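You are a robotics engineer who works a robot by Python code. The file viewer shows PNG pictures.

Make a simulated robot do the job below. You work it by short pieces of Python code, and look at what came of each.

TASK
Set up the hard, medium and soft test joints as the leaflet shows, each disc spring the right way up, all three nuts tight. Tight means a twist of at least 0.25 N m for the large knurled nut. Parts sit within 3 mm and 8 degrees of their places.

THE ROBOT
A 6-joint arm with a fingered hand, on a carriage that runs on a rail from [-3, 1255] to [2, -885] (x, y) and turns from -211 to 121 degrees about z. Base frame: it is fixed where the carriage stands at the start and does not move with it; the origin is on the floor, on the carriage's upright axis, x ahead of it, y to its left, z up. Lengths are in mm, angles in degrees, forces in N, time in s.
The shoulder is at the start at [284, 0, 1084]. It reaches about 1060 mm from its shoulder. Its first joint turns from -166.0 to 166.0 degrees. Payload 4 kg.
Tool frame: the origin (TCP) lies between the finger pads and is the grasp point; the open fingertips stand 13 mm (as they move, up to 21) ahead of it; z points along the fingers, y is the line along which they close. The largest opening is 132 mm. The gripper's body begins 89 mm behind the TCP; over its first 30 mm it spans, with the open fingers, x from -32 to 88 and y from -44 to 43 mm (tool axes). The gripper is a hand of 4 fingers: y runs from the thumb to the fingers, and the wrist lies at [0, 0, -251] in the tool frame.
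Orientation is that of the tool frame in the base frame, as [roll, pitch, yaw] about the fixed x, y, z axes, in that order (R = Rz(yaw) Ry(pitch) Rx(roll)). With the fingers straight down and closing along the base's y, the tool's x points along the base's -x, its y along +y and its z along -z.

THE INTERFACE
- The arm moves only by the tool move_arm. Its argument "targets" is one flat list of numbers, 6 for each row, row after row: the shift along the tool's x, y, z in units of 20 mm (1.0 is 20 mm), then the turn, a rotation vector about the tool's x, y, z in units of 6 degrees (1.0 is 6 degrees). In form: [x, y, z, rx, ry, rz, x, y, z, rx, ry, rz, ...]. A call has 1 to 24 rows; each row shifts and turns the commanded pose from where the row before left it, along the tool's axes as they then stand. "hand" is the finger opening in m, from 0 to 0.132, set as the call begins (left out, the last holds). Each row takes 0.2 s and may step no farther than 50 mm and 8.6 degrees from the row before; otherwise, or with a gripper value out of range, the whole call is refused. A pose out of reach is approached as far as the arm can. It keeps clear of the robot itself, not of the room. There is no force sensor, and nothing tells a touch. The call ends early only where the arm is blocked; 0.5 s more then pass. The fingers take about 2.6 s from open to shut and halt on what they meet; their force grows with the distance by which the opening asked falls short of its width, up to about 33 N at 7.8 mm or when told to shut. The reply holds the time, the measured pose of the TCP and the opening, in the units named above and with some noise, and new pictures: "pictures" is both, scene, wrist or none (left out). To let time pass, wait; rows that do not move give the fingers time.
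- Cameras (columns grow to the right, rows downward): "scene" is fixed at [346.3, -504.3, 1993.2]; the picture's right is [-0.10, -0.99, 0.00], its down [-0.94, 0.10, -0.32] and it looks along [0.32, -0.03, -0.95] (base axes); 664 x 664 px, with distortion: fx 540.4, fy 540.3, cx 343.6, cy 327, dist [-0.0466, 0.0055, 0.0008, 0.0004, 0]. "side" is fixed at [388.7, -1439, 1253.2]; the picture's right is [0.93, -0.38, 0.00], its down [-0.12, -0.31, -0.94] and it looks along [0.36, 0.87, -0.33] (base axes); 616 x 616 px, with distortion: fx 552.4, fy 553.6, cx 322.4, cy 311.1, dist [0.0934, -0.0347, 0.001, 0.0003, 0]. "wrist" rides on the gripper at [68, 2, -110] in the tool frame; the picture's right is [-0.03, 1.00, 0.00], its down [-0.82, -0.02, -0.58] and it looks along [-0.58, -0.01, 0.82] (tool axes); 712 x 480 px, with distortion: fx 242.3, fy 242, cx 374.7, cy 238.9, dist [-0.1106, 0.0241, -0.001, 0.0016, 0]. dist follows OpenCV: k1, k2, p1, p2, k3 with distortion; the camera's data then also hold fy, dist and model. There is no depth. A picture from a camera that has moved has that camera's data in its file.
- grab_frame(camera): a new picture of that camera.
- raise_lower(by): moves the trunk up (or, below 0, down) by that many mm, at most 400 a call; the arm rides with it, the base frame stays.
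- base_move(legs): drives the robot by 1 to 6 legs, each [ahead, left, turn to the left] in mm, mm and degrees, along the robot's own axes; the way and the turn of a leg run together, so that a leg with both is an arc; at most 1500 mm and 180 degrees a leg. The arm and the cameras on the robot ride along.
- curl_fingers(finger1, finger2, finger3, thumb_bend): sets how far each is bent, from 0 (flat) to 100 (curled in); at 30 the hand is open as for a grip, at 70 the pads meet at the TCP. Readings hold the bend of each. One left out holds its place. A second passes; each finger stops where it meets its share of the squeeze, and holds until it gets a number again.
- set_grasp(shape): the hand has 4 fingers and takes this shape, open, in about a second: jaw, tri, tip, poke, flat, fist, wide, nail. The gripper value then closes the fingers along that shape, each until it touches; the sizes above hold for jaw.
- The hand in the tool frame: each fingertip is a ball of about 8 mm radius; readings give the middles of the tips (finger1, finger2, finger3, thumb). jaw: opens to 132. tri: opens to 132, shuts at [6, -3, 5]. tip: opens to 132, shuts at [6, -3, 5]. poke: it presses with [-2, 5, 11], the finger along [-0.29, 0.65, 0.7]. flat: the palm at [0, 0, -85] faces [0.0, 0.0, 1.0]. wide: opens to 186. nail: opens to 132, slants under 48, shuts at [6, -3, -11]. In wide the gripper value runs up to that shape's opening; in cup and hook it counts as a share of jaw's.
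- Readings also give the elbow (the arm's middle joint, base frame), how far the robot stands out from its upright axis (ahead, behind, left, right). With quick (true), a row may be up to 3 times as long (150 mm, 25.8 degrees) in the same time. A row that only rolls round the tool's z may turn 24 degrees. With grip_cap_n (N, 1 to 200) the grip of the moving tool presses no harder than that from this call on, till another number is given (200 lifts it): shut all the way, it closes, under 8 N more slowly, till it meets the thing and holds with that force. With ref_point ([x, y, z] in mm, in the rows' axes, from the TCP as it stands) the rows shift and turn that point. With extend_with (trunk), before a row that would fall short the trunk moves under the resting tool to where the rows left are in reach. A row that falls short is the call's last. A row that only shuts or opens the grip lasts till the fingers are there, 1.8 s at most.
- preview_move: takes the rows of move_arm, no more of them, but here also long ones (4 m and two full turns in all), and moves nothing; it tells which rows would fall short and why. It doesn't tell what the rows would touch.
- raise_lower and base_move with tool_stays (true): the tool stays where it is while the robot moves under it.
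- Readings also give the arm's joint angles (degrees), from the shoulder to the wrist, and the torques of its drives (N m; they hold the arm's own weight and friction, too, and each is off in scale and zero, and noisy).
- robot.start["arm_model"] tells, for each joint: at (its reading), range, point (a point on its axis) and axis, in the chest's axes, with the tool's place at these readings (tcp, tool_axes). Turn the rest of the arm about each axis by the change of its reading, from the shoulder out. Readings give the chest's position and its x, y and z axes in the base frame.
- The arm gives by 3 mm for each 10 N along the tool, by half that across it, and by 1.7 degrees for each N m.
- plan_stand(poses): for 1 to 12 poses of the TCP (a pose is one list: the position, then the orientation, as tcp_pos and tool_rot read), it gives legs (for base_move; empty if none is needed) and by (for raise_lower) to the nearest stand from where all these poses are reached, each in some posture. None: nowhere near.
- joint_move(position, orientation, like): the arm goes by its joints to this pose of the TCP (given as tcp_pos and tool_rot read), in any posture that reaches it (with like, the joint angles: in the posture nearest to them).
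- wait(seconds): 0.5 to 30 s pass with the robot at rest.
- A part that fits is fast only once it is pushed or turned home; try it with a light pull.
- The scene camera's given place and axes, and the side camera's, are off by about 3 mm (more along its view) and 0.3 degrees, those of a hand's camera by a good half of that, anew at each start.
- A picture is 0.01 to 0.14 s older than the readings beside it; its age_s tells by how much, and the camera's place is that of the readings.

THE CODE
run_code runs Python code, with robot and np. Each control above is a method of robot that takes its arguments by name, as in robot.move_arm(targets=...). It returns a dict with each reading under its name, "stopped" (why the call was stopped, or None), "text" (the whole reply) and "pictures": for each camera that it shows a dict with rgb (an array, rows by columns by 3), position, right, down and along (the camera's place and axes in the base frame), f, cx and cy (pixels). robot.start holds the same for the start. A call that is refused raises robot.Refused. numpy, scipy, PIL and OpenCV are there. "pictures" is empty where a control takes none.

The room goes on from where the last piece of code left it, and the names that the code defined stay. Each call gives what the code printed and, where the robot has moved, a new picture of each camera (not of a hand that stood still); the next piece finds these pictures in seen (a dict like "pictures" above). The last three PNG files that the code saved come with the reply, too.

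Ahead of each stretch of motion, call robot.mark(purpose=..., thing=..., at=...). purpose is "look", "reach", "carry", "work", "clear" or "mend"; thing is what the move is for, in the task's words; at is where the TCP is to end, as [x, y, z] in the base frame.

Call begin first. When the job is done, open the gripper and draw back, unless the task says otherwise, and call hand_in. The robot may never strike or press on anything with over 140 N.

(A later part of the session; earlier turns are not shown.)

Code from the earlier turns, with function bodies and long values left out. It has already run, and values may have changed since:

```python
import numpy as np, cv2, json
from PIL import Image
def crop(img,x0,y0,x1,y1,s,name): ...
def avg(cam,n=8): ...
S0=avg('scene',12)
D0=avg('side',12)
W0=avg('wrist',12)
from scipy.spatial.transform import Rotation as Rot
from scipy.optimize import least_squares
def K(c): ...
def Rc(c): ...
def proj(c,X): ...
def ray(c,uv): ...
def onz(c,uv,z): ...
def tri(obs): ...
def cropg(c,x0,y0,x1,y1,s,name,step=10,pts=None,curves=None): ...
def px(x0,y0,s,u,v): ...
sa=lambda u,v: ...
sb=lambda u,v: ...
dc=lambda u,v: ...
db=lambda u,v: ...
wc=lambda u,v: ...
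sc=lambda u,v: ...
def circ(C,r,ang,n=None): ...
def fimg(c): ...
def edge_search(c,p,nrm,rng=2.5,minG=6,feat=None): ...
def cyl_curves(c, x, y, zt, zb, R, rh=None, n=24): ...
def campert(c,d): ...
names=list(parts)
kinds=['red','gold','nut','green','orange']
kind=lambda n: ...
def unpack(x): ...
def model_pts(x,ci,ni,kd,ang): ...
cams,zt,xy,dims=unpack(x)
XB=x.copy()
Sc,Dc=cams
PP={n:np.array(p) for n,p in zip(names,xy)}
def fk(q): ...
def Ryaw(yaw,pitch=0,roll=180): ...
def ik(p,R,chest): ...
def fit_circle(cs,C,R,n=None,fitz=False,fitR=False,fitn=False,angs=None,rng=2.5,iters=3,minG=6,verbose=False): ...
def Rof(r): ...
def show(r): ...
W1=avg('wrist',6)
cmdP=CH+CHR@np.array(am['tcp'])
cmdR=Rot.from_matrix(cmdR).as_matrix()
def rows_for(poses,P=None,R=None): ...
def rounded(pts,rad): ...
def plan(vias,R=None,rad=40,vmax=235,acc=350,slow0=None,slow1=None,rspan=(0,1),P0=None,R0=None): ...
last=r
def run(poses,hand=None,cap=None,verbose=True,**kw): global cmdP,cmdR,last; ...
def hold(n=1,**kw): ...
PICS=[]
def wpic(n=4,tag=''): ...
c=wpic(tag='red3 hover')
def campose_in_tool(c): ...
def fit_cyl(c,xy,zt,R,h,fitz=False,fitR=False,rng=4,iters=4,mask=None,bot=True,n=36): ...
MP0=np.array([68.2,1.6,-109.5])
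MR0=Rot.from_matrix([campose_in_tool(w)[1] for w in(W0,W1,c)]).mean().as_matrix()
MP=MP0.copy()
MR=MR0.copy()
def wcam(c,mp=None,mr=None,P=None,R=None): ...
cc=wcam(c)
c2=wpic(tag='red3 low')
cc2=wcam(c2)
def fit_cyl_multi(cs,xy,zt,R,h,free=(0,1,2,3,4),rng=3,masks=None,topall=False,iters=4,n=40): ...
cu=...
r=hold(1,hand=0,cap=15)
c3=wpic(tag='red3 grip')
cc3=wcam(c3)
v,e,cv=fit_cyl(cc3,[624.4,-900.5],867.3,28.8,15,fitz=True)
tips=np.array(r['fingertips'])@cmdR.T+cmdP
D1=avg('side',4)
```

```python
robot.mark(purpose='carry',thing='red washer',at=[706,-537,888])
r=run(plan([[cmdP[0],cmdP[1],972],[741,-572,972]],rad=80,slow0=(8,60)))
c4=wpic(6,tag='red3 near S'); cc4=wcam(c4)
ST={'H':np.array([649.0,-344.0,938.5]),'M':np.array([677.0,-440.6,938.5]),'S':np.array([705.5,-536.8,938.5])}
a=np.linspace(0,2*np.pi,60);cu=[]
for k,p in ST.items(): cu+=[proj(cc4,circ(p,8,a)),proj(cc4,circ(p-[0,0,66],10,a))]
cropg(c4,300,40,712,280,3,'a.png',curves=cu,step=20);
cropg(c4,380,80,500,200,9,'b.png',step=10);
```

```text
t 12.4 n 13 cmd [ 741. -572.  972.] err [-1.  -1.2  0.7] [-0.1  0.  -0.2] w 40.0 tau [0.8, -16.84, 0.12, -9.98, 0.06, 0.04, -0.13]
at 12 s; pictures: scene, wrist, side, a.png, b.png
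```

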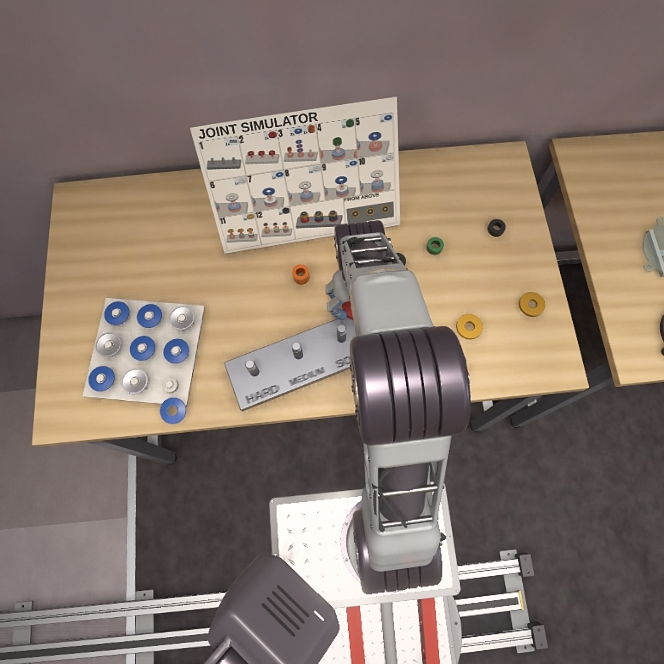

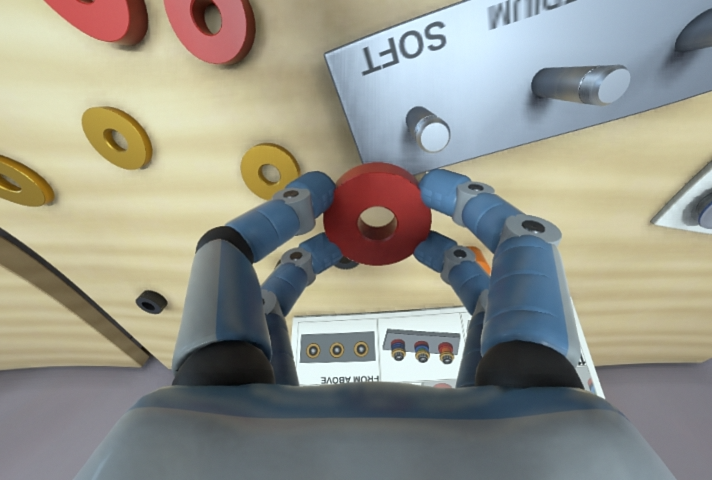

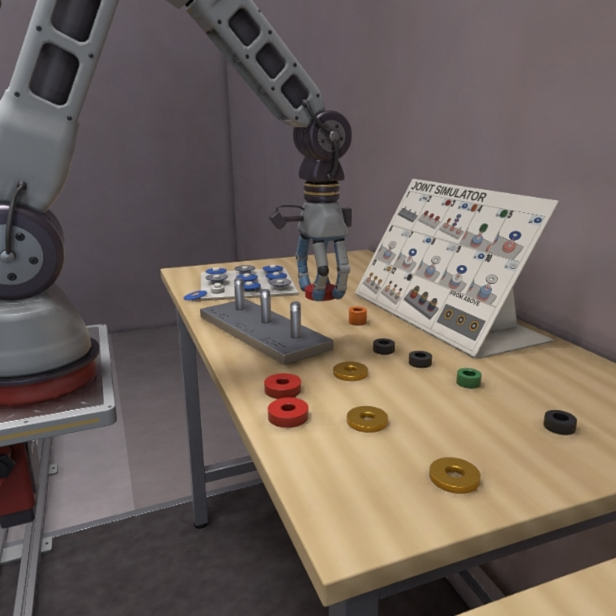

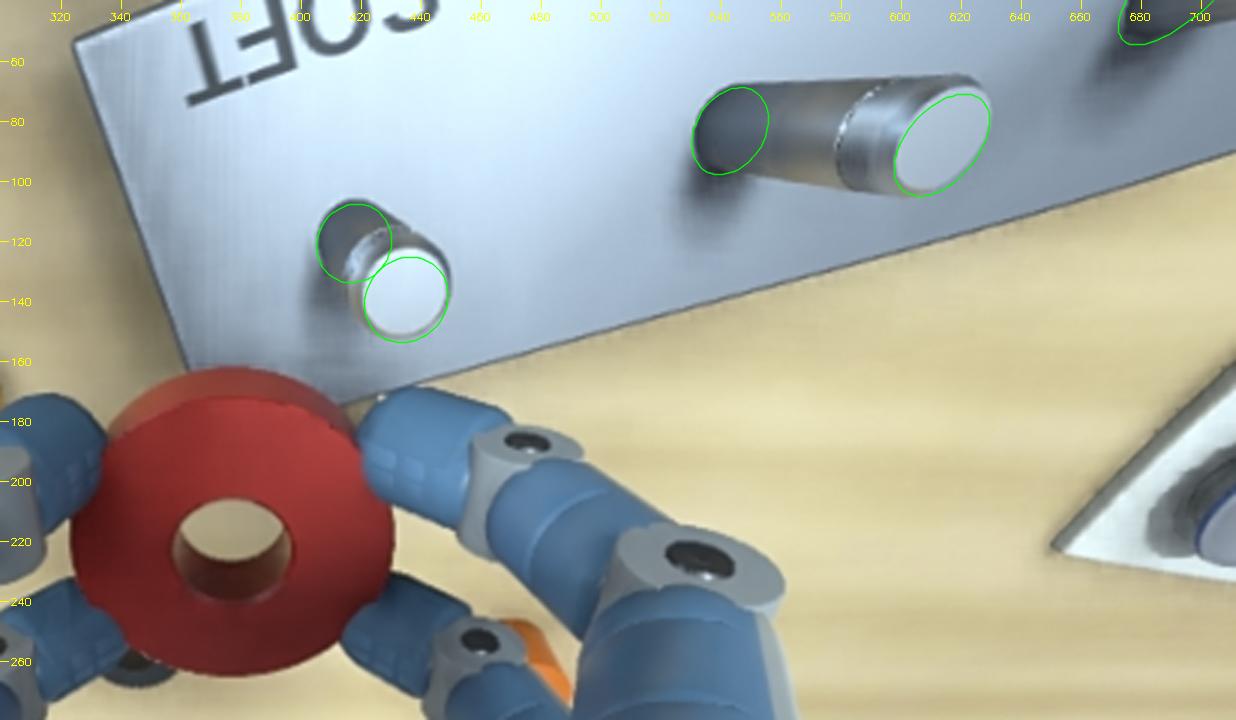

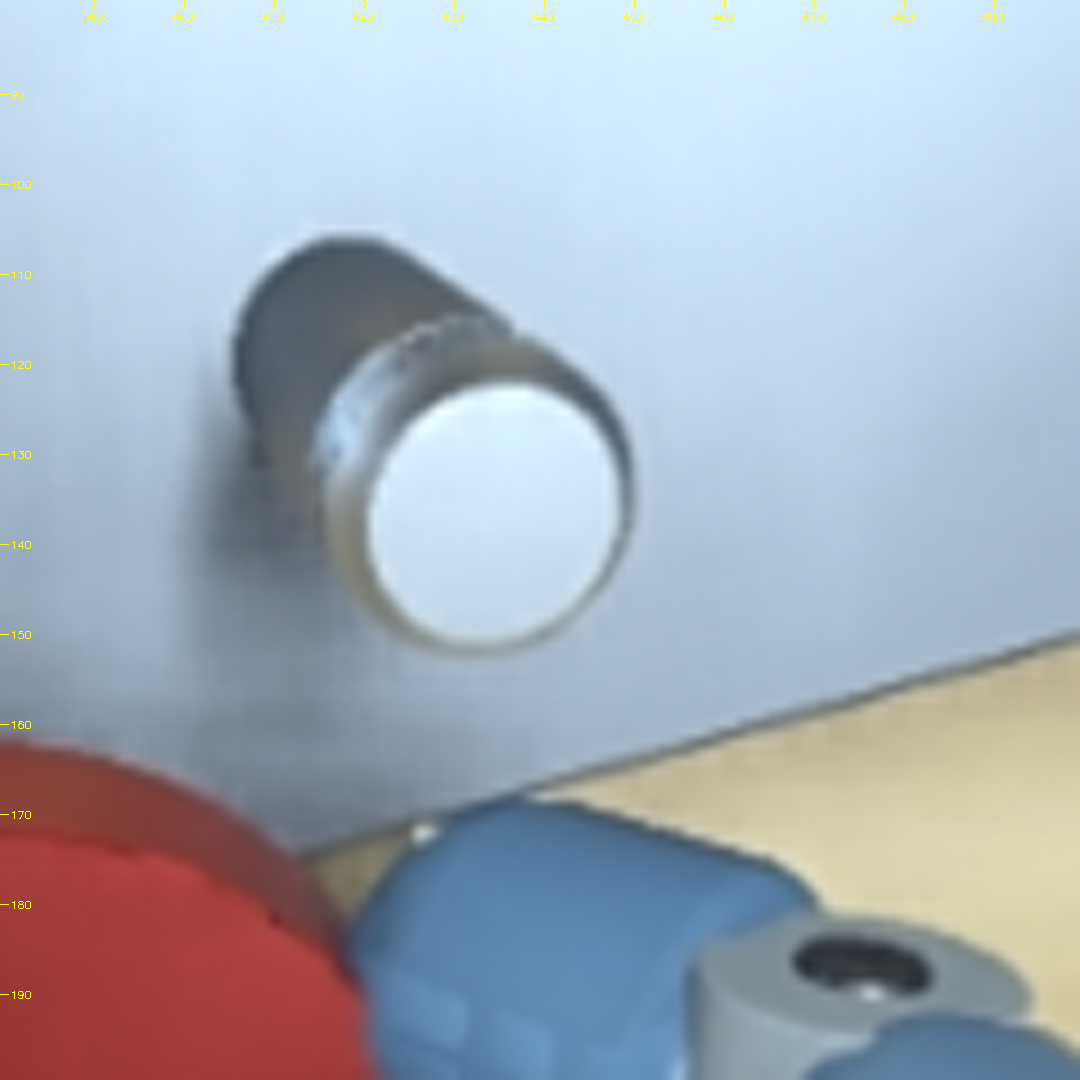

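```python
def stud_top(cc,p,z=None,R=8,fitR=True,rng=2.5):
    p=np.array(p,float)
    if z is not None: p=onz(cc,proj(cc,p),z)[0]
    v,e,n,O=fit_circle([cc],p,R,fitR=fitR,rng=rng); return v,e,O
for z in(936,938.5,941):
    vs=[stud_top(cc4,onz(cc4,uv,z)[0])[0] for uv in([434.5,136.6],[613.8,86.5])]
    print(z,vs[0].round(2),vs[1].round(2),np.linalg.norm(vs[0][:2]-vs[1][:2]).round(2))
# stud foot circles
for k,g in(('S',[704,-537]),('M',[676,-441])):
    a0=np.arctan2(cc4['position'][1]-g[1],cc4['position'][0]-g[0])
    for z in(870,873):
        v,e,n,O=fit_circle([cc4],[*g,z],10,angs=[a0+np.linspace(-1.3,1.3,40)]); print(k,z,v.round(2),e)
def toolcam(c):
    e=dict(c); e['position']=MP.copy()*np.array([-1,1,-1]); M=MR@Ryaw(180).T; e['right'],e['down'],e['along']=M; return e   # tool frame flipped: like base axes at yaw 180
def held_cyl(c,R,h,ztop,mask=None):
    t=toolcam(c); v,e,cv=fit_cyl(t,[-.4,.9],ztop,R,h,fitz=True,mask=mask); return v,e,cv
v,e,cv=held_cyl(c4,28.8,15,-.5); print(v.round(2),e)
vh=fit_circle([toolcam(c4)],v[:3],10.8,fitR=True,rng=2)[0]; print(vh.round(2))
vh=fit_circle([toolcam(c4)],v[:3],28.8,fitz=True,fitn=True,rng=2)[0]; print(vh.round(3))
print(np.linalg.norm(np.array([649.7,-345.9])-[706.2,-538.6])/2)
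```

```text
936 [ 704.37 -536.72  936.      8.07    0.      0.  ] [ 675.92 -438.73  936.      8.13    0.      0.  ] 102.03
938.5 [ 703.82 -537.3   938.5     7.93    0.      0.  ] [ 675.87 -441.    938.5     7.99    0.      0.  ] 100.28
941 [ 703.28 -537.88  941.      7.79    0.      0.  ] [ 675.81 -443.26  941.      7.85    0.      0.  ] 98.53
S 870 [ 704.49 -536.5   870.     10.      0.      0.  ] 0.028396057975497387
S 873 [ 704.17 -536.86  873.     10.      0.      0.  ] 0.05383653379879084
M 870 [ 676.06 -439.1   870.     10.      0.      0.  ] 0.07731464271613832
M 873 [ 676.07 -440.8   873.     10.      0.      0.  ] 0.07146843003877834
[-0.23  1.06 -0.1  28.8 ] 0.10513767593793177
[-0.68  1.   -0.1  10.38  0.    0.  ]
[ 1.260e-01  1.064e+00 -2.750e-01  2.880e+01  5.000e-03  5.000e-03]
100.40610041227576
at 12 s; pictures: none, as the robot has not moved
```

```python
ST={'H':np.array([647.9,-344.8,938.5]),'M':np.array([675.9,-441.0,938.5]),'S':np.array([703.85,-537.25,938.5])}
off=np.array([-.35,1.0]); t2=ST['S'][:2]-off
r=run(plan([[*t2,970],[*t2,956]],rad=14,vmax=120))
c5=wpic(6,tag='red3 over S'); cc5=wcam(c5)
p=ST['S'];cu=[proj(cc5,circ(p,8,a)),proj(cc5,circ(p-[0,0,65],10,a)),proj(cc5,circ(p-[0,0,2],10,a))]
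for k in 'MH': cu+=[proj(cc5,circ(ST[k],8,a))]
cropg(c5,300,100,620,280,4,'a.png',curves=cu,step=20);
D1=avg('side',6);cropg(D1,250,260,340,350,10,'b.png');
```

```text
t 13.7 n 4 cmd [ 704.2 -538.2  956. ] err [ 1.5 -1.6 -0.1] [-0.  -0.  -0.2] w 40.0 tau [0.9, -14.9, -0.19, -9.85, 0.07, 0.21, -0.17]
at 14 s; pictures: scene, wrist, side, a.png, b.png
```

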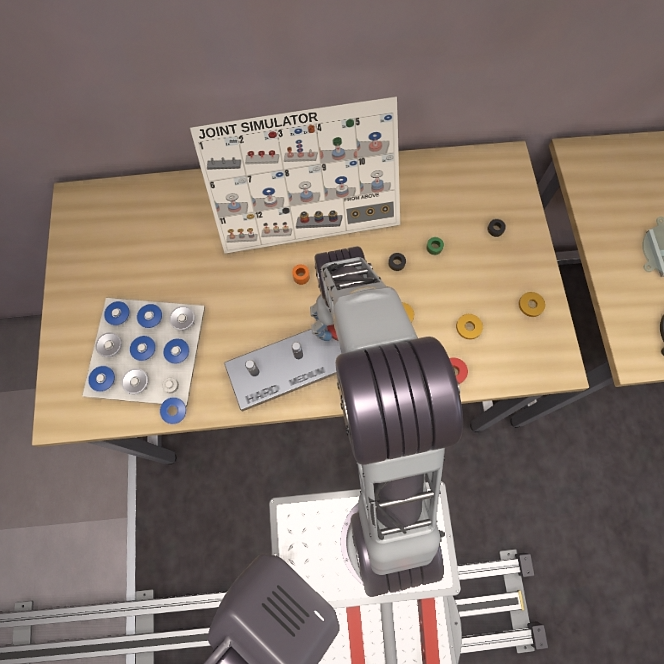

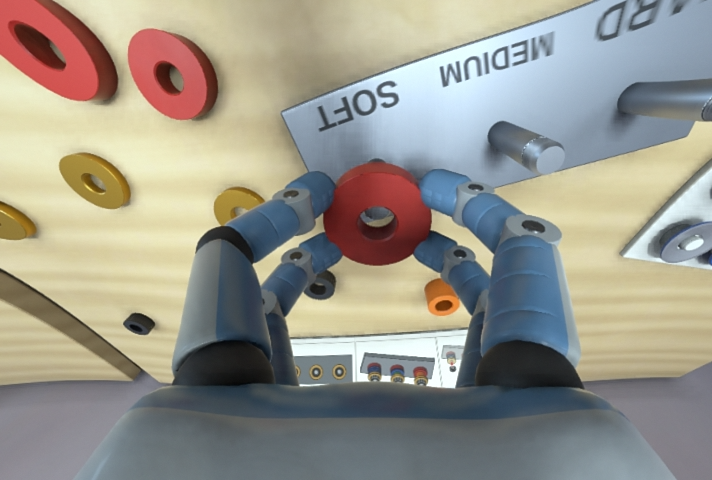

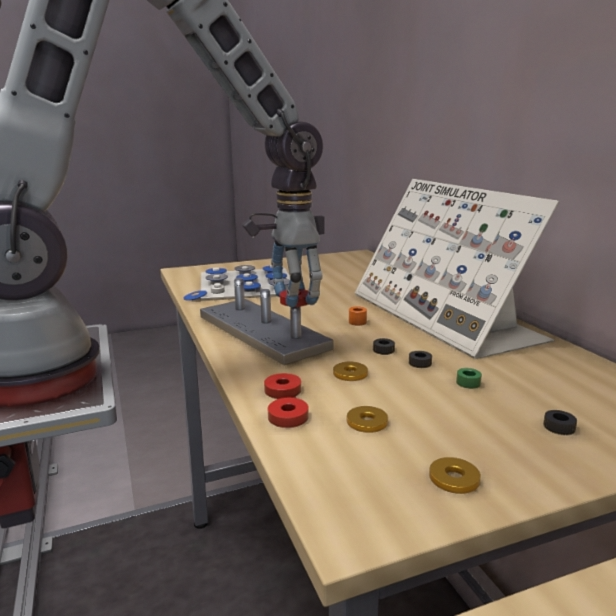

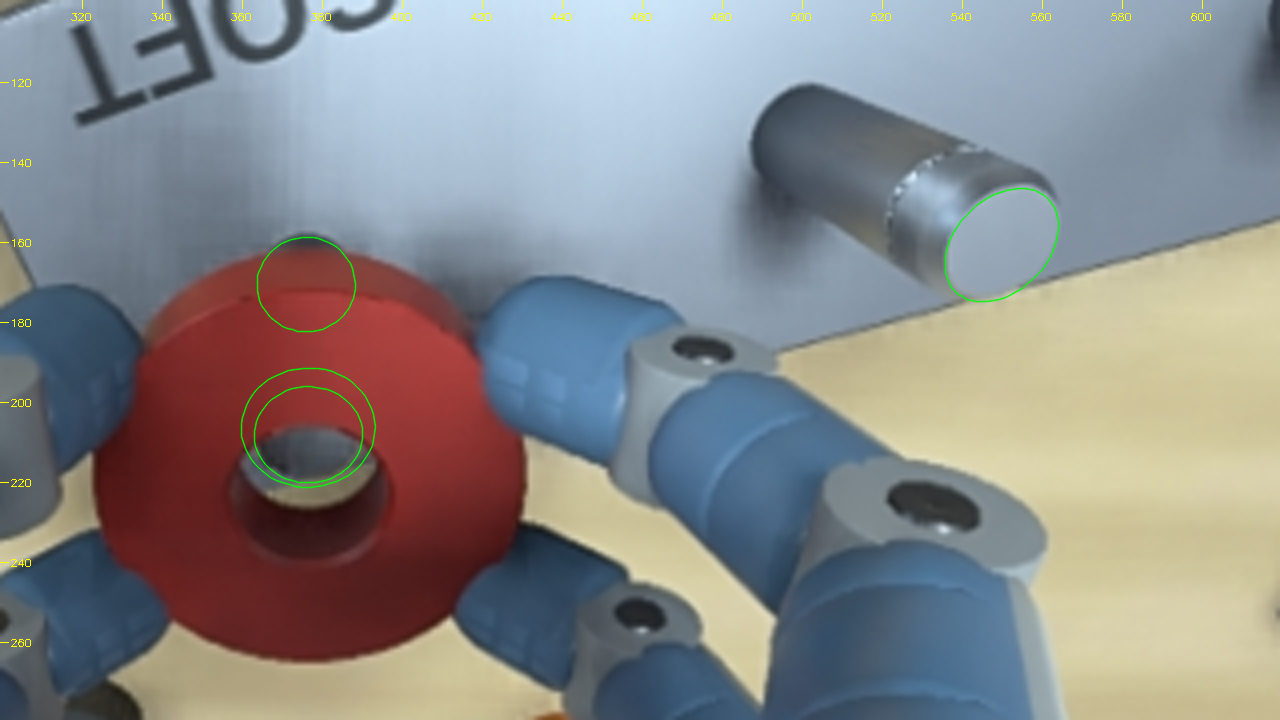

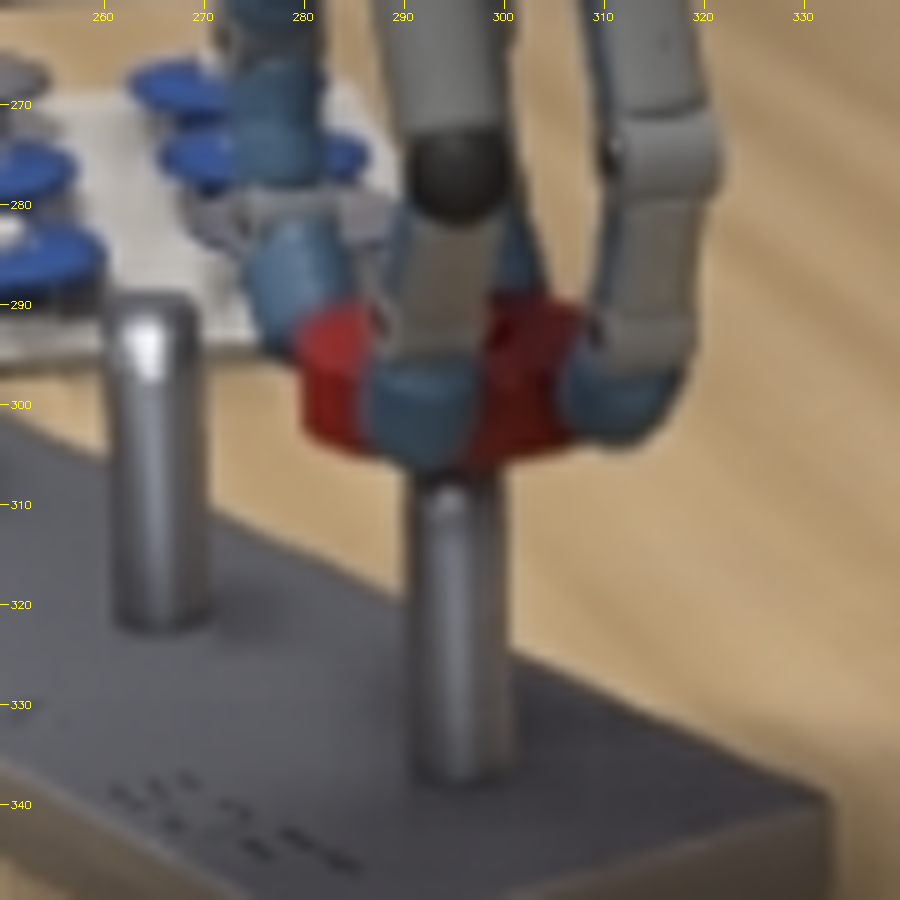

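```python
v,e,O=stud_top(cc5,ST['M']);print(v.round(2))
t2=t2+[-.2,0]
r=run(plan([[*t2,890]],vmax=70,slow0=(8,25)))
c6=wpic(4,tag='red3 down S'); cc6=wcam(c6)
print(held_cyl(c6,28.8,15,-.5)[0].round(2))
for k in 'SM':
    v,e,O=stud_top(cc6,ST[k]);print(k,v.round(2),e)
cu=[proj(cc6,circ(ST[k],8,a)) for k in 'SMH']
cropg(c6,300,130,620,310,4,'a.png',curves=cu,step=20);
D1=avg('side',6);cropg(D1,250,280,340,370,10,'b.png');
```

```text
[ 675.42 -441.05  938.5     8.01    0.      0.  ]
t 15.6 n 7 cmd [ 704.  -538.2  890. ] err [-0.3 -1.2 -0.4] [-0.  -0.  -0.2] w 40.0 tau [0.54, -17.36, -0.28, -8.41, -0.07, -0.14, -0.07] 
[-0.14  1.08 -0.44 28.8 ]
S [ 703.59 -537.41  938.5     7.98    0.      0.  ] 0.07586646934746617
M [ 675.7  -440.63  938.5     8.04    0.      0.  ] 0.05857876839167782
at 16 s; pictures: scene, wrist, side, a.png, b.png
```

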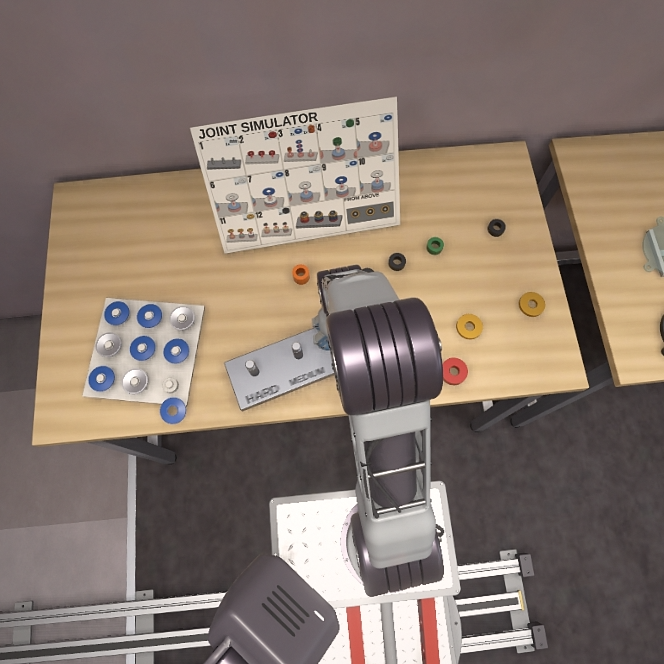

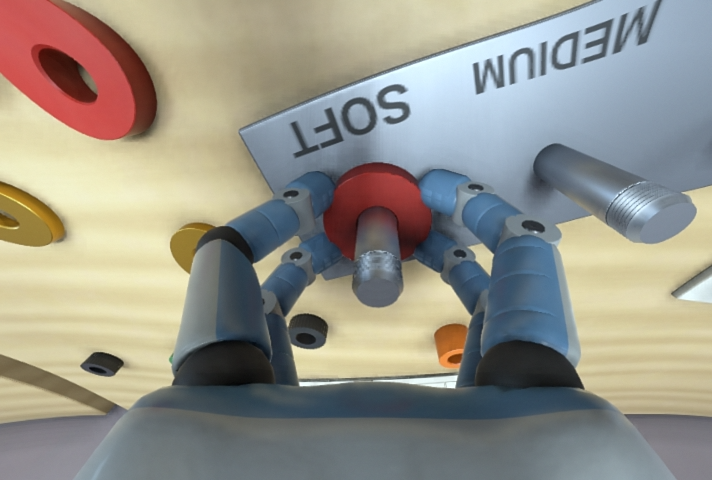

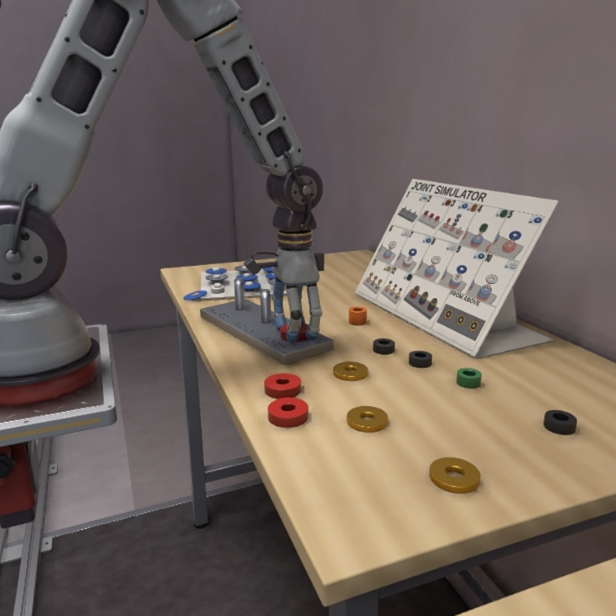

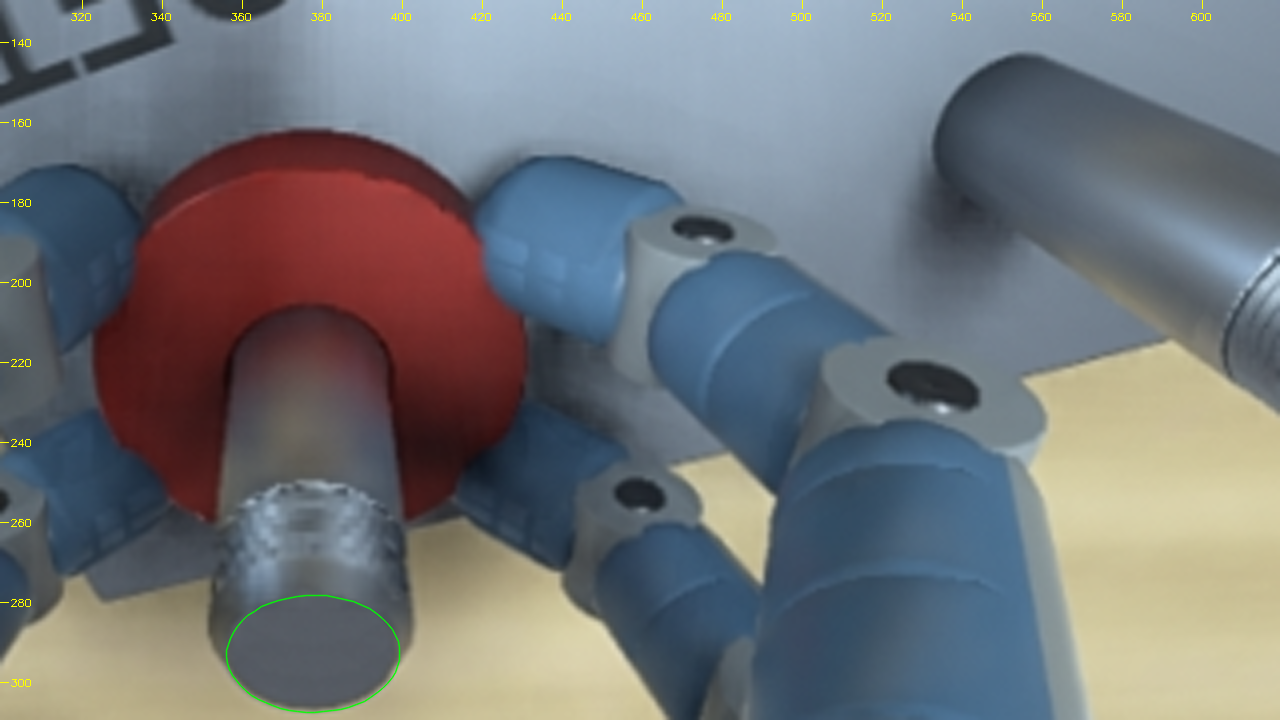

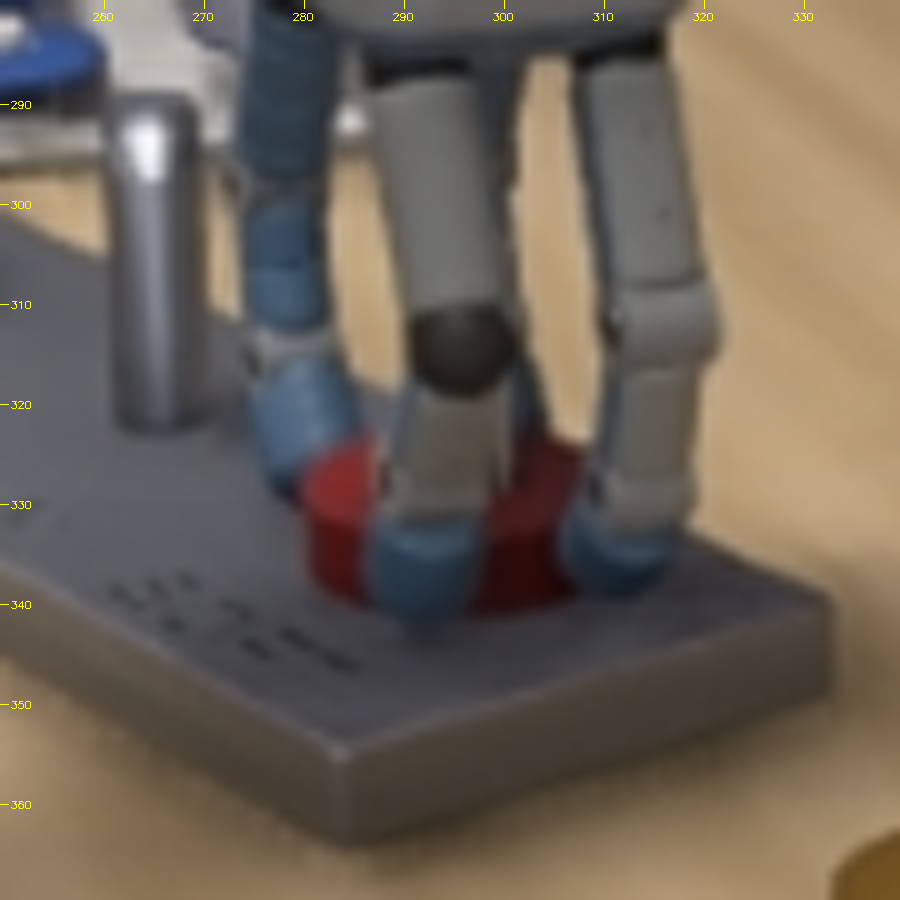

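```python
def toolray(c,uv):
    e=dict(c); e['position']=MP; e['right'],e['down'],e['along']=MR; return e,ray(e,uv)
def onx(c,uv,x):
    e,d=toolray(c,uv); t=(x-MP[0])/d[:,0]; return MP+d*t[:,None]
for nm,cx_,uvs in(('w39',c3,[(288,193.6),(476.7,187),(294.5,255.6),(460.7,253.3)]),('w66',c2,[(267,195),(496.5,188.5),(275,257.7),(478,255)])):
    for hw in (8,9,10):
        print(nm,hw,[onx(cx_,[uv],x+hw)[0].round(1).tolist() for uv,x in zip(uvs,(18,18,-18,-18))])
print(onx(c3,[(533,226)],28).round(1),onx(c2,[(550,230)],28).round(1))
cropg(c6,590,165,712,255,10,'a.png');
cropg(c4,285,305,470,390,7,'b.png');
```

```text
w39 8 [[26.0, -36.8, -14.6], [26.0, 44.9, -12.4], [-10.0, -42.4, -12.5], [-10.0, 43.8, -13.4]]
w39 9 [[27.0, -35.9, -16.8], [27.0, 43.9, -14.7], [-9.0, -41.8, -13.7], [-9.0, 43.3, -14.6]]
w39 10 [[28.0, -35.0, -19.1], [28.0, 42.9, -17.0], [-8.0, -41.3, -14.9], [-8.0, 42.7, -15.9]]
w66 8 [[26.0, -46.1, -15.1], [26.0, 53.1, -14.1], [-10.0, -52.5, -14.0], [-10.0, 52.4, -15.2]]
w66 9 [[27.0, -45.0, -17.4], [27.0, 51.9, -16.4], [-9.0, -51.8, -15.2], [-9.0, 51.7, -16.4]]
w66 10 [[28.0, -43.9, -19.6], [28.0, 50.7, -18.6], [-8.0, -51.2, -16.4], [-8.0, 51.1, -17.6]]
[[ 28.   50.5 -47.5]] [[ 28.   54.8 -50. ]]
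at 16 s; pictures: a.png, b.png
```

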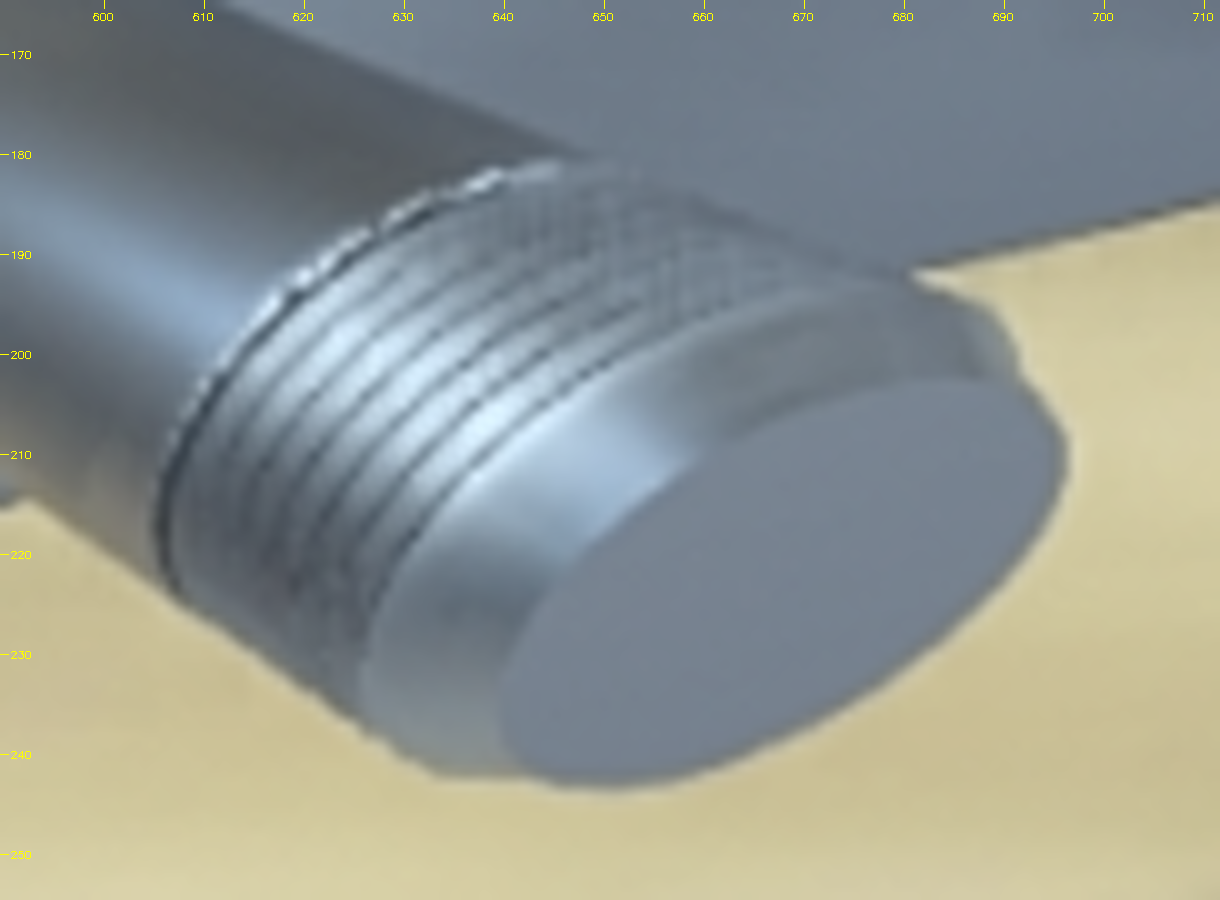

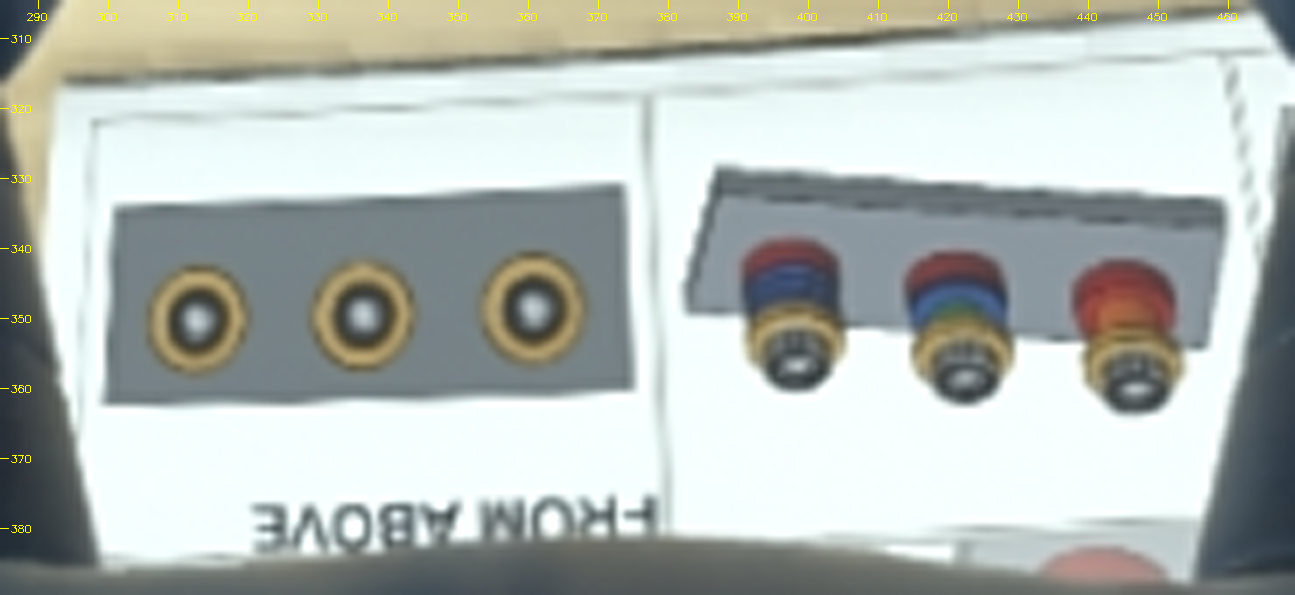

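```python
for nm,g,cs in(('red2',[608.5,-772.5],[c,c2,c4,c5]),('red1',[627,-692],[c,c4,c5]),):
    for w in cs:
        cw=wcam(w); v,e,cv=fit_cyl(cw,g,868,28.7,15); v2,e2,cv=fit_cyl(cw,v[:2],868,28.7,15,fitz=True); print(nm,w['tag'],v.round(1),round(e,2),v2.round(1),round(e2,2))
    print(fit_cyl_multi([wcam(w) for w in cs],g,868,28.7,15)[:2])
for nm in('gold2','gold1','nut3'):
    R_,h=dims[kinds.index(kind(nm))]
    for w in (c4,c5):
        cw=wcam(w); v,e,cv=fit_cyl(cw,PP[nm]+[-1.5,1.5],853+h,R_-.4,h); print(nm,w['tag'],v.round(1),round(e,2),(v[:2]-PP[nm]).round(1))
```

```text
red2 red3 hover [ 608.7 -772.4  868.    28.7] 0.21 [ 608.5 -773.1  868.8   28.7] 0.08
red2 red3 low [ 608.6 -772.   868.    28.7] 0.22 [ 608.4 -772.6  868.7   28.7] 0.09
red2 red3 near S [ 609.7 -767.4  868.    28.7] 0.25 [ 609.3 -770.7  864.1   28.7] 0.13
red2 red3 over S [ 608.5 -767.5  868.    28.7] 0.23 [ 608.4 -769.7  865.7   28.7] 0.05
(array([ 608.30198192, -773.09709393,  869.13909337,   28.52319076,
         15.26521676]), np.float64(0.12734207465428837))
red1 red3 hover [ 627.6 -691.9  868.    28.7] 0.16 [ 627.  -693.5  869.5   28.7] 0.09
red1 red3 near S [ 628.1 -688.4  868.    28.7] 0.24 [ 628.1 -689.5  865.9   28.7] 0.12
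red1 red3 over S [ 627.2 -688.2  868.    28.7] 0.34 [ 627.  -689.3  866.4   28.7] 0.07
(array([ 627.82887311, -690.75738769,  867.73903268,   28.86808928,
         15.6919141 ]), np.float64(0.11239167641026084))
gold2 red3 near S [ 707.7 -819.2  860.8   28.9] 0.36 [-2.   7.5]
gold2 red3 over S [ 706.4 -819.2  860.8   28.9] 0.26 [-3.3  7.5]
gold1 red3 near S [ 750.5 -674.   860.8   28.9] 0.25 [-2.7  3.9]
gold1 red3 over S [ 749.4 -673.7  860.8   28.9] 0.17 [-3.7  4.2]
nut3 red3 near S [ 940.3 -925.3  868.3   19.3] 0.1 [-8.3 10.4]
nut3 red3 over S [ 938.8 -925.1  868.3   19.3] 0.15 [-9.7 10.6]
at 16 s; pictures: none, as the robot has not moved
```

```python
def hand_mask(c,held=None,pad=0):
    m=np.zeros((480,712),np.uint8); e=dict(c); e['position']=MP; e['right'],e['down'],e['along']=MR
    for t in c['r']['fingertips']:
        s=np.sign(t[1]); y=abs(t[1]); x=t[0]
        yd=np.interp(y,[8,28.3,41,74],[28,43.3,52,76]); ym=np.interp(y,[8,28.3,41,74],[42,50,55,64])
        ch=[(np.array([x,s*(y+2),t[2]-1]),11.5),(np.array([x,s*yd,-15]),12.5),(np.array([x,s*ym,-48]),13.5),(np.array([x,s*42,-75]),15)]
        for (p0,r0),(p1,r1) in zip(ch[:-1],ch[1:]):
            for u in np.linspace(0,1,8):
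                p=p0*(1-u)+p1*u; rr=r0*(1-u)+r1*u+pad
                d=p-MP; d/=np.linalg.norm(d); e1=np.cross(d,[1,0,0]);e1/=np.linalg.norm(e1);e2=np.cross(d,e1)
                q=proj(e,p+rr*(np.cos(a)[:,None]*e1+np.sin(a)[:,None]*e2)); cv2.fillPoly(m,[q.round().astype(np.int32)],1)
    m[378:,100:650]=1
    if held:
        R_,z0,z1=held
        q=np.r_[proj(e,circ([0,1,z0],R_+2,a)),proj(e,circ([0,1,z1],R_+2,a))]; cv2.fillConvexPoly(m,cv2.convexHull(q.round().astype(np.int32)),1)
    return m
def mfun(m):
    def f(p):
        u=np.round(p[:,0]).astype(int);v=np.round(p[:,1]).astype(int); ok=(u>3)&(u<708)&(v>3)&(v<476)
        out=np.zeros(len(p),bool); out[ok]=m[v[ok],u[ok]]==0; return out
    return f
BP=[W0,W1,c,c2,c4,c5,c6]
helds=[None,None,None,None,(29,0,16),(29,0,16),(29,0,16)]
masks=[hand_mask(w,h) for w,h in zip(BP,helds)]
ims=[]
for w,m in zip(BP[1:],masks[1:]):
    im=w['rgb'].copy(); im[m>0]=(im[m>0]*.5+np.array([0,100,0])).astype(np.uint8); ims.append(im)
Image.fromarray(np.vstack([np.hstack(ims[:2]),np.hstack(ims[2:4]),np.hstack(ims[4:6])])).save('a.png')
```

```text
at 16 s; pictures: a.png
```

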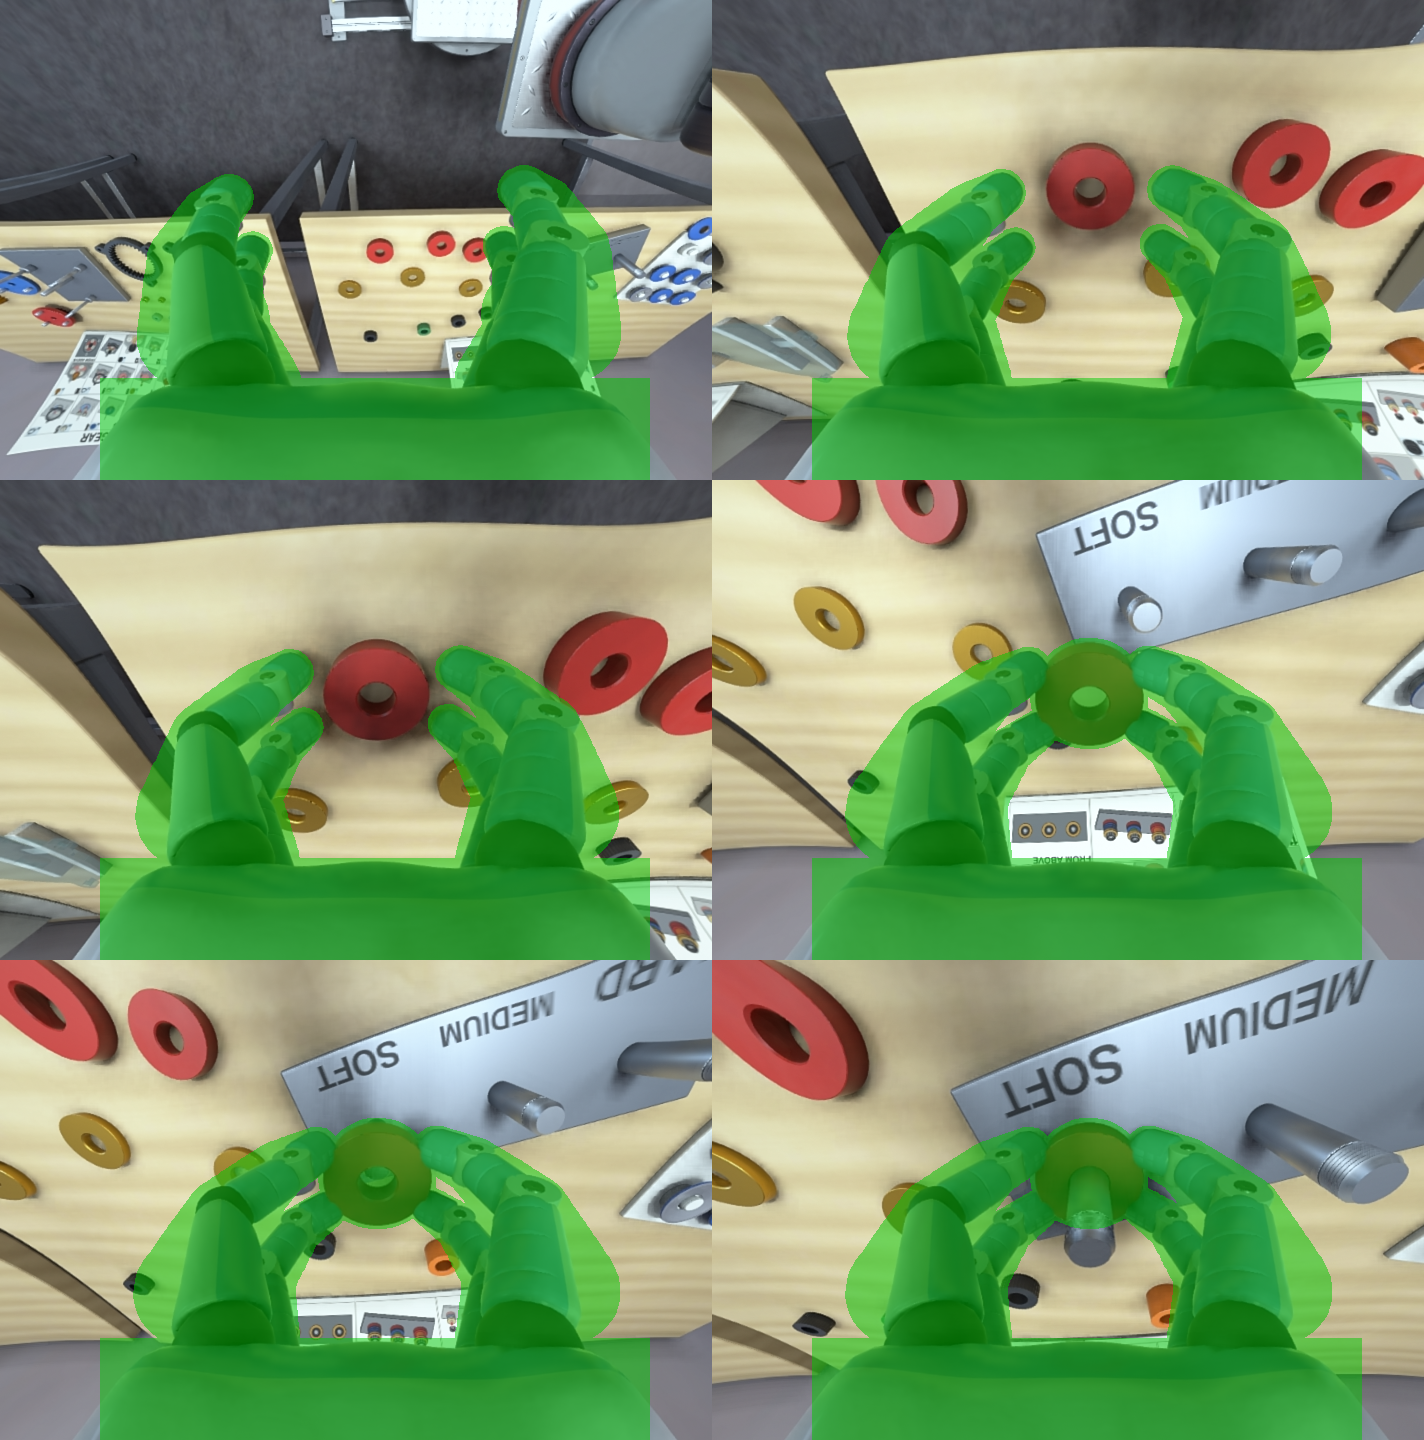

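```python
for w in BP: fimg(w)
def bundle(pics,masks,skip,obj0,iters=4,intr=1.0):
    nN=len(names); nP=len(pics)
    x=np.r_[XB[:12]+np.r_[-1.5,1.5,5,0,0,0,-1.5,1.5,5,0,0,0],np.zeros(6),np.zeros(4),853.,obj0.ravel(),[28.7,15,28.8,8,19.3,15.3,18.5,18,18.7,27],ST['H'][:2],ST['M'][:2],ST['S'][:2],938.5,8,np.zeros(6*nP)]
    io=23; idm=io+2*nN; ist=idm+10; ip=ist+8
    def getc(x,ci):
        if ci<2: return campert([S0,D0][ci],x[6*ci:6*ci+6])
        w=pics[ci-2]; d=x[ip+6*(ci-2):ip+6*(ci-1)]
        e=wcam(w,MP0+x[12:15],MR0@Rot.from_rotvec(np.radians(x[15:18])).as_matrix().T,w['P']+d[:3],Rot.from_rotvec(np.radians(d[3:])).as_matrix()@w['R'])
        e['f']=242.3+x[18];e['fy']=242+x[18];e['cx']=374.7+x[19];e['cy']=238.9+x[20];e['dist']=np.array([-0.1106+x[21],0.0241,-0.001,0.0016,0]); return e
    def geo(x,ni,kd):
        if ni>=nN: return [*x[ist+2*(ni-nN):ist+2*(ni-nN)+2],x[ist+6]],x[ist+7]
        R_,h=x[idm:idm+10].reshape(-1,2)[kinds.index(kind(names[ni]))]
        return [*x[io+2*ni:io+2*ni+2],x[22]+(h if kd!='bot' else 0)],R_
    for it in range(iters):
        O=[]
        for ci in range(2+nP):
            cm=getc(x,ci); mk=mfun(masks[ci-2]) if ci>=2 else (lambda p:np.ones(len(p),bool))
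            for ni in range(nN+3):
                nm=(names+['H','M','S'])[ni]
                if (ci,nm) in skip or (ni>=nN and ci<4): continue
                C,R_=geo(x,ni,'top'); q=(np.array(C)-cm['position'])@Rc(cm).T
                if q[2]<20 or np.hypot(q[0],q[1])/q[2]>1.55: continue
                cv=cyl_curves(cm,C[0],C[1],0,0,R_,n=16) if ni<nN else [('top',np.linspace(0,6.28,32))]
                for kd,an in cv:
                    if ci==1 and nm=='red1' and kd=='bot': continue
                    C,R_=geo(x,ni,kd); p=proj(cm,circ(C,R_,an));t=proj(cm,circ(C,R_,an+.01))-p;t/=np.linalg.norm(t,axis=1)[:,None];nr=np.c_[t[:,1],-t[:,0]]
                    o=edge_search(cm,p,nr,3.5 if it<2 and ci>=2 and ni<nN else 1.5);ok=~np.isnan(o)&mk(p)
                    if ok.sum()>2: O.append((ci,ni,kd,an[ok],(p+nr*o[:,None])[ok],nr[ok]))
        def res(x):
            cs=[getc(x,i) for i in range(2+nP)]; r=[]
            for ci,ni,kd,an,q,nr in O:
                C,R_=geo(x,ni,kd); r.append(((proj(cs[ci],circ(C,R_,an))-q)*nr).sum(1)/(.5 if ci>=2 else .7))
            r=np.concatenate(r); r=np.sign(r)*np.sqrt(np.log1p(r*r))
            pw=np.tile([.3,.3,.3,.04,.04,.04],nP); pw[:6]=[2,2,2,.3,.3,.3]
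            return np.r_[r,x[:12]/np.tile([4,4,4,.3,.3,.3],2),x[12:18]/[1,.4,1,.3,.3,.3],x[18:22]/(np.array([.5,1,1,.002])*intr),x[ip:]/pw]
        s=least_squares(res,x,max_nfev=6,x_scale='jac'); x=s.x; print(it,len(s.fun),np.sqrt(np.mean(s.fun**2)).round(3))
    return x,getc,geo,O,(io,idm,ist,ip)
skip={(ci,'red3') for ci in(6,7,8)}
obj0=xy+[-1.3,1.8]
import time;t0=time.time()
xb,getc,geo,O,(io,idm,ist,ip)=bundle(BP,masks,skip,obj0); print(time.time()-t0)
print('fixed',xb[:12].round(2),'\nmount',xb[12:18].round(2),'intr',xb[18:22].round(4),'table',xb[22].round(2))
print(dict(zip(names,xb[io:idm].reshape(-1,2).round(1).tolist())));print(xb[idm:ist].round(2),xb[ist:ip].round(2));print(xb[ip:].reshape(-1,6).round(2))
```

```text
0 1784 0.799
1 1781 0.79
2 1578 0.358
3 1712 0.288
33.123881340026855
fixed [-1.54  1.77 -0.34 -0.21 -0.05  0.17  1.83  1.84  2.99 -0.01 -0.09  0.01] 
mount [ 0.02 -0.04  0.17  0.3   0.21 -0.14] intr [-6.462e-01 -7.522e-01 -8.066e-01 -2.000e-04] table 851.57
{'red1': [627.1, -690.9], 'red2': [608.4, -771.6], 'red3': [624.2, -900.8], 'gold1': [750.6, -675.8], 'gold2': [707.6, -824.5], 'gold3': [746.6, -976.6], 'nut1': [848.0, -610.2], 'nut2': [880.0, -684.1], 'nut3': [946.2, -932.6], 'green': [911.7, -778.1], 'orange': [866.6, -460.4]}
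[28.93 15.14 28.97  8.2  19.44 15.48 18.53 17.99 18.74 28.42] [ 1.72807267e+06  4.76790207e+06  6.74990000e+02 -4.41430000e+02
  7.03310000e+02 -5.37530000e+02  9.38510000e+02  7.97000000e+00]
[[-0.09  0.77 -0.14  0.1  -0.01  0.18]
 [-0.04  0.09  0.14 -0.01 -0.03  0.06]
 [ 0.1   0.35 -0.33  0.    0.02 -0.02]
 [ 0.01 -0.24 -0.32  0.02  0.02 -0.02]
 [-0.17 -0.04  0.38 -0.04  0.01 -0.02]
 [ 0.2  -0.05  0.09 -0.01 -0.03 -0.  ]
 [-0.1  -0.14  0.02  0.03  0.01 -0.01]]
at 16 s; pictures: none, as the robot has not moved
```

```python
MP=MP0+xb[12:15]; MR=MR0@Rot.from_rotvec(np.radians(xb[15:18])).as_matrix().T
INT=dict(f=242.3+xb[18],fy=242+xb[18],cx=374.7+xb[19],cy=238.9+xb[20],dist=np.array([-0.1106+xb[21],0.0241,-0.001,0.0016,0]))
def wpic(n=4,tag=''):
    c=avg('wrist',n); c.update(INT); c['P']=cmdP.copy(); c['R']=cmdR.copy(); c['r']={k:v for k,v in last.items() if k!='pictures'}; c['tag']=tag; PICS.append(c); return c
for w in PICS+[W0,W1]: w.update(INT)
Sc=campert(S0,xb[:6]);Dc=campert(D0,xb[6:12])
PP={n:p for n,p in zip(names,xb[io:idm].reshape(-1,2).copy())}; ZT=852.
for w in(c4,c5,c6):
    print([stud_top(wcam(w),ST[k])[0][:4].round(2) for k in ('MS' if w is not c5 else 'M')],held_cyl(w,28.9,15,-.5)[0].round(2))
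robot.mark(purpose='clear',thing='red washer',at=[float(cmdP[0]),float(cmdP[1]),960])
r=hold(1,hand=56); show(r)
c7=wpic(2,tag='red3 released'); print(held_cyl(c7,28.9,15,-1.5,mask=lambda p:~((abs(p[:,0]-377)<25)&(p[:,1]>230)))[0].round(2))
```

```text
[array([ 675.13, -441.63,  938.5 ,    7.95]), array([ 703.39, -537.57,  938.5 ,    7.93])] [-0.29  0.96 -0.36 28.9 ]
[array([ 674.76, -441.42,  938.5 ,    7.99])] [-0.28  0.98 -0.4  28.9 ]
[array([ 675.01, -441.37,  938.5 ,    7.94]), array([ 703.41, -537.33,  938.5 ,    7.97])] [-0.24  0.98 -0.62 28.9 ]
t 17.0 n 1 cmd [ 704.  -538.2  890. ] err [-0.2 -1.2 -0.4] [-0.  -0.  -0.2] w 56.1 tau [0.23, -15.63, 0.3, -7.26, 0.01, 0.08, -0.12] 
t 17.0 tcp [703.8, -539.5, 889.6] rot [180.0, 0.0, 179.8] w 56.1 stop None
   tips [[17.7, 36.5, 5.6], [-18.1, 37.8, 5.0], [-17.2, -36.7, 4.9], [17.7, -35.6, 6.1]] 
   q [-6.0, 24.1, 0.0, 128.1, 0.0, 27.9, -84.0] tau [0.23, -15.63, 0.3, -7.26, 0.01, 0.08, -0.12]
[-0.31  0.87 -1.61 28.9 ]
at 17 s; pictures: scene, wrist, side
```

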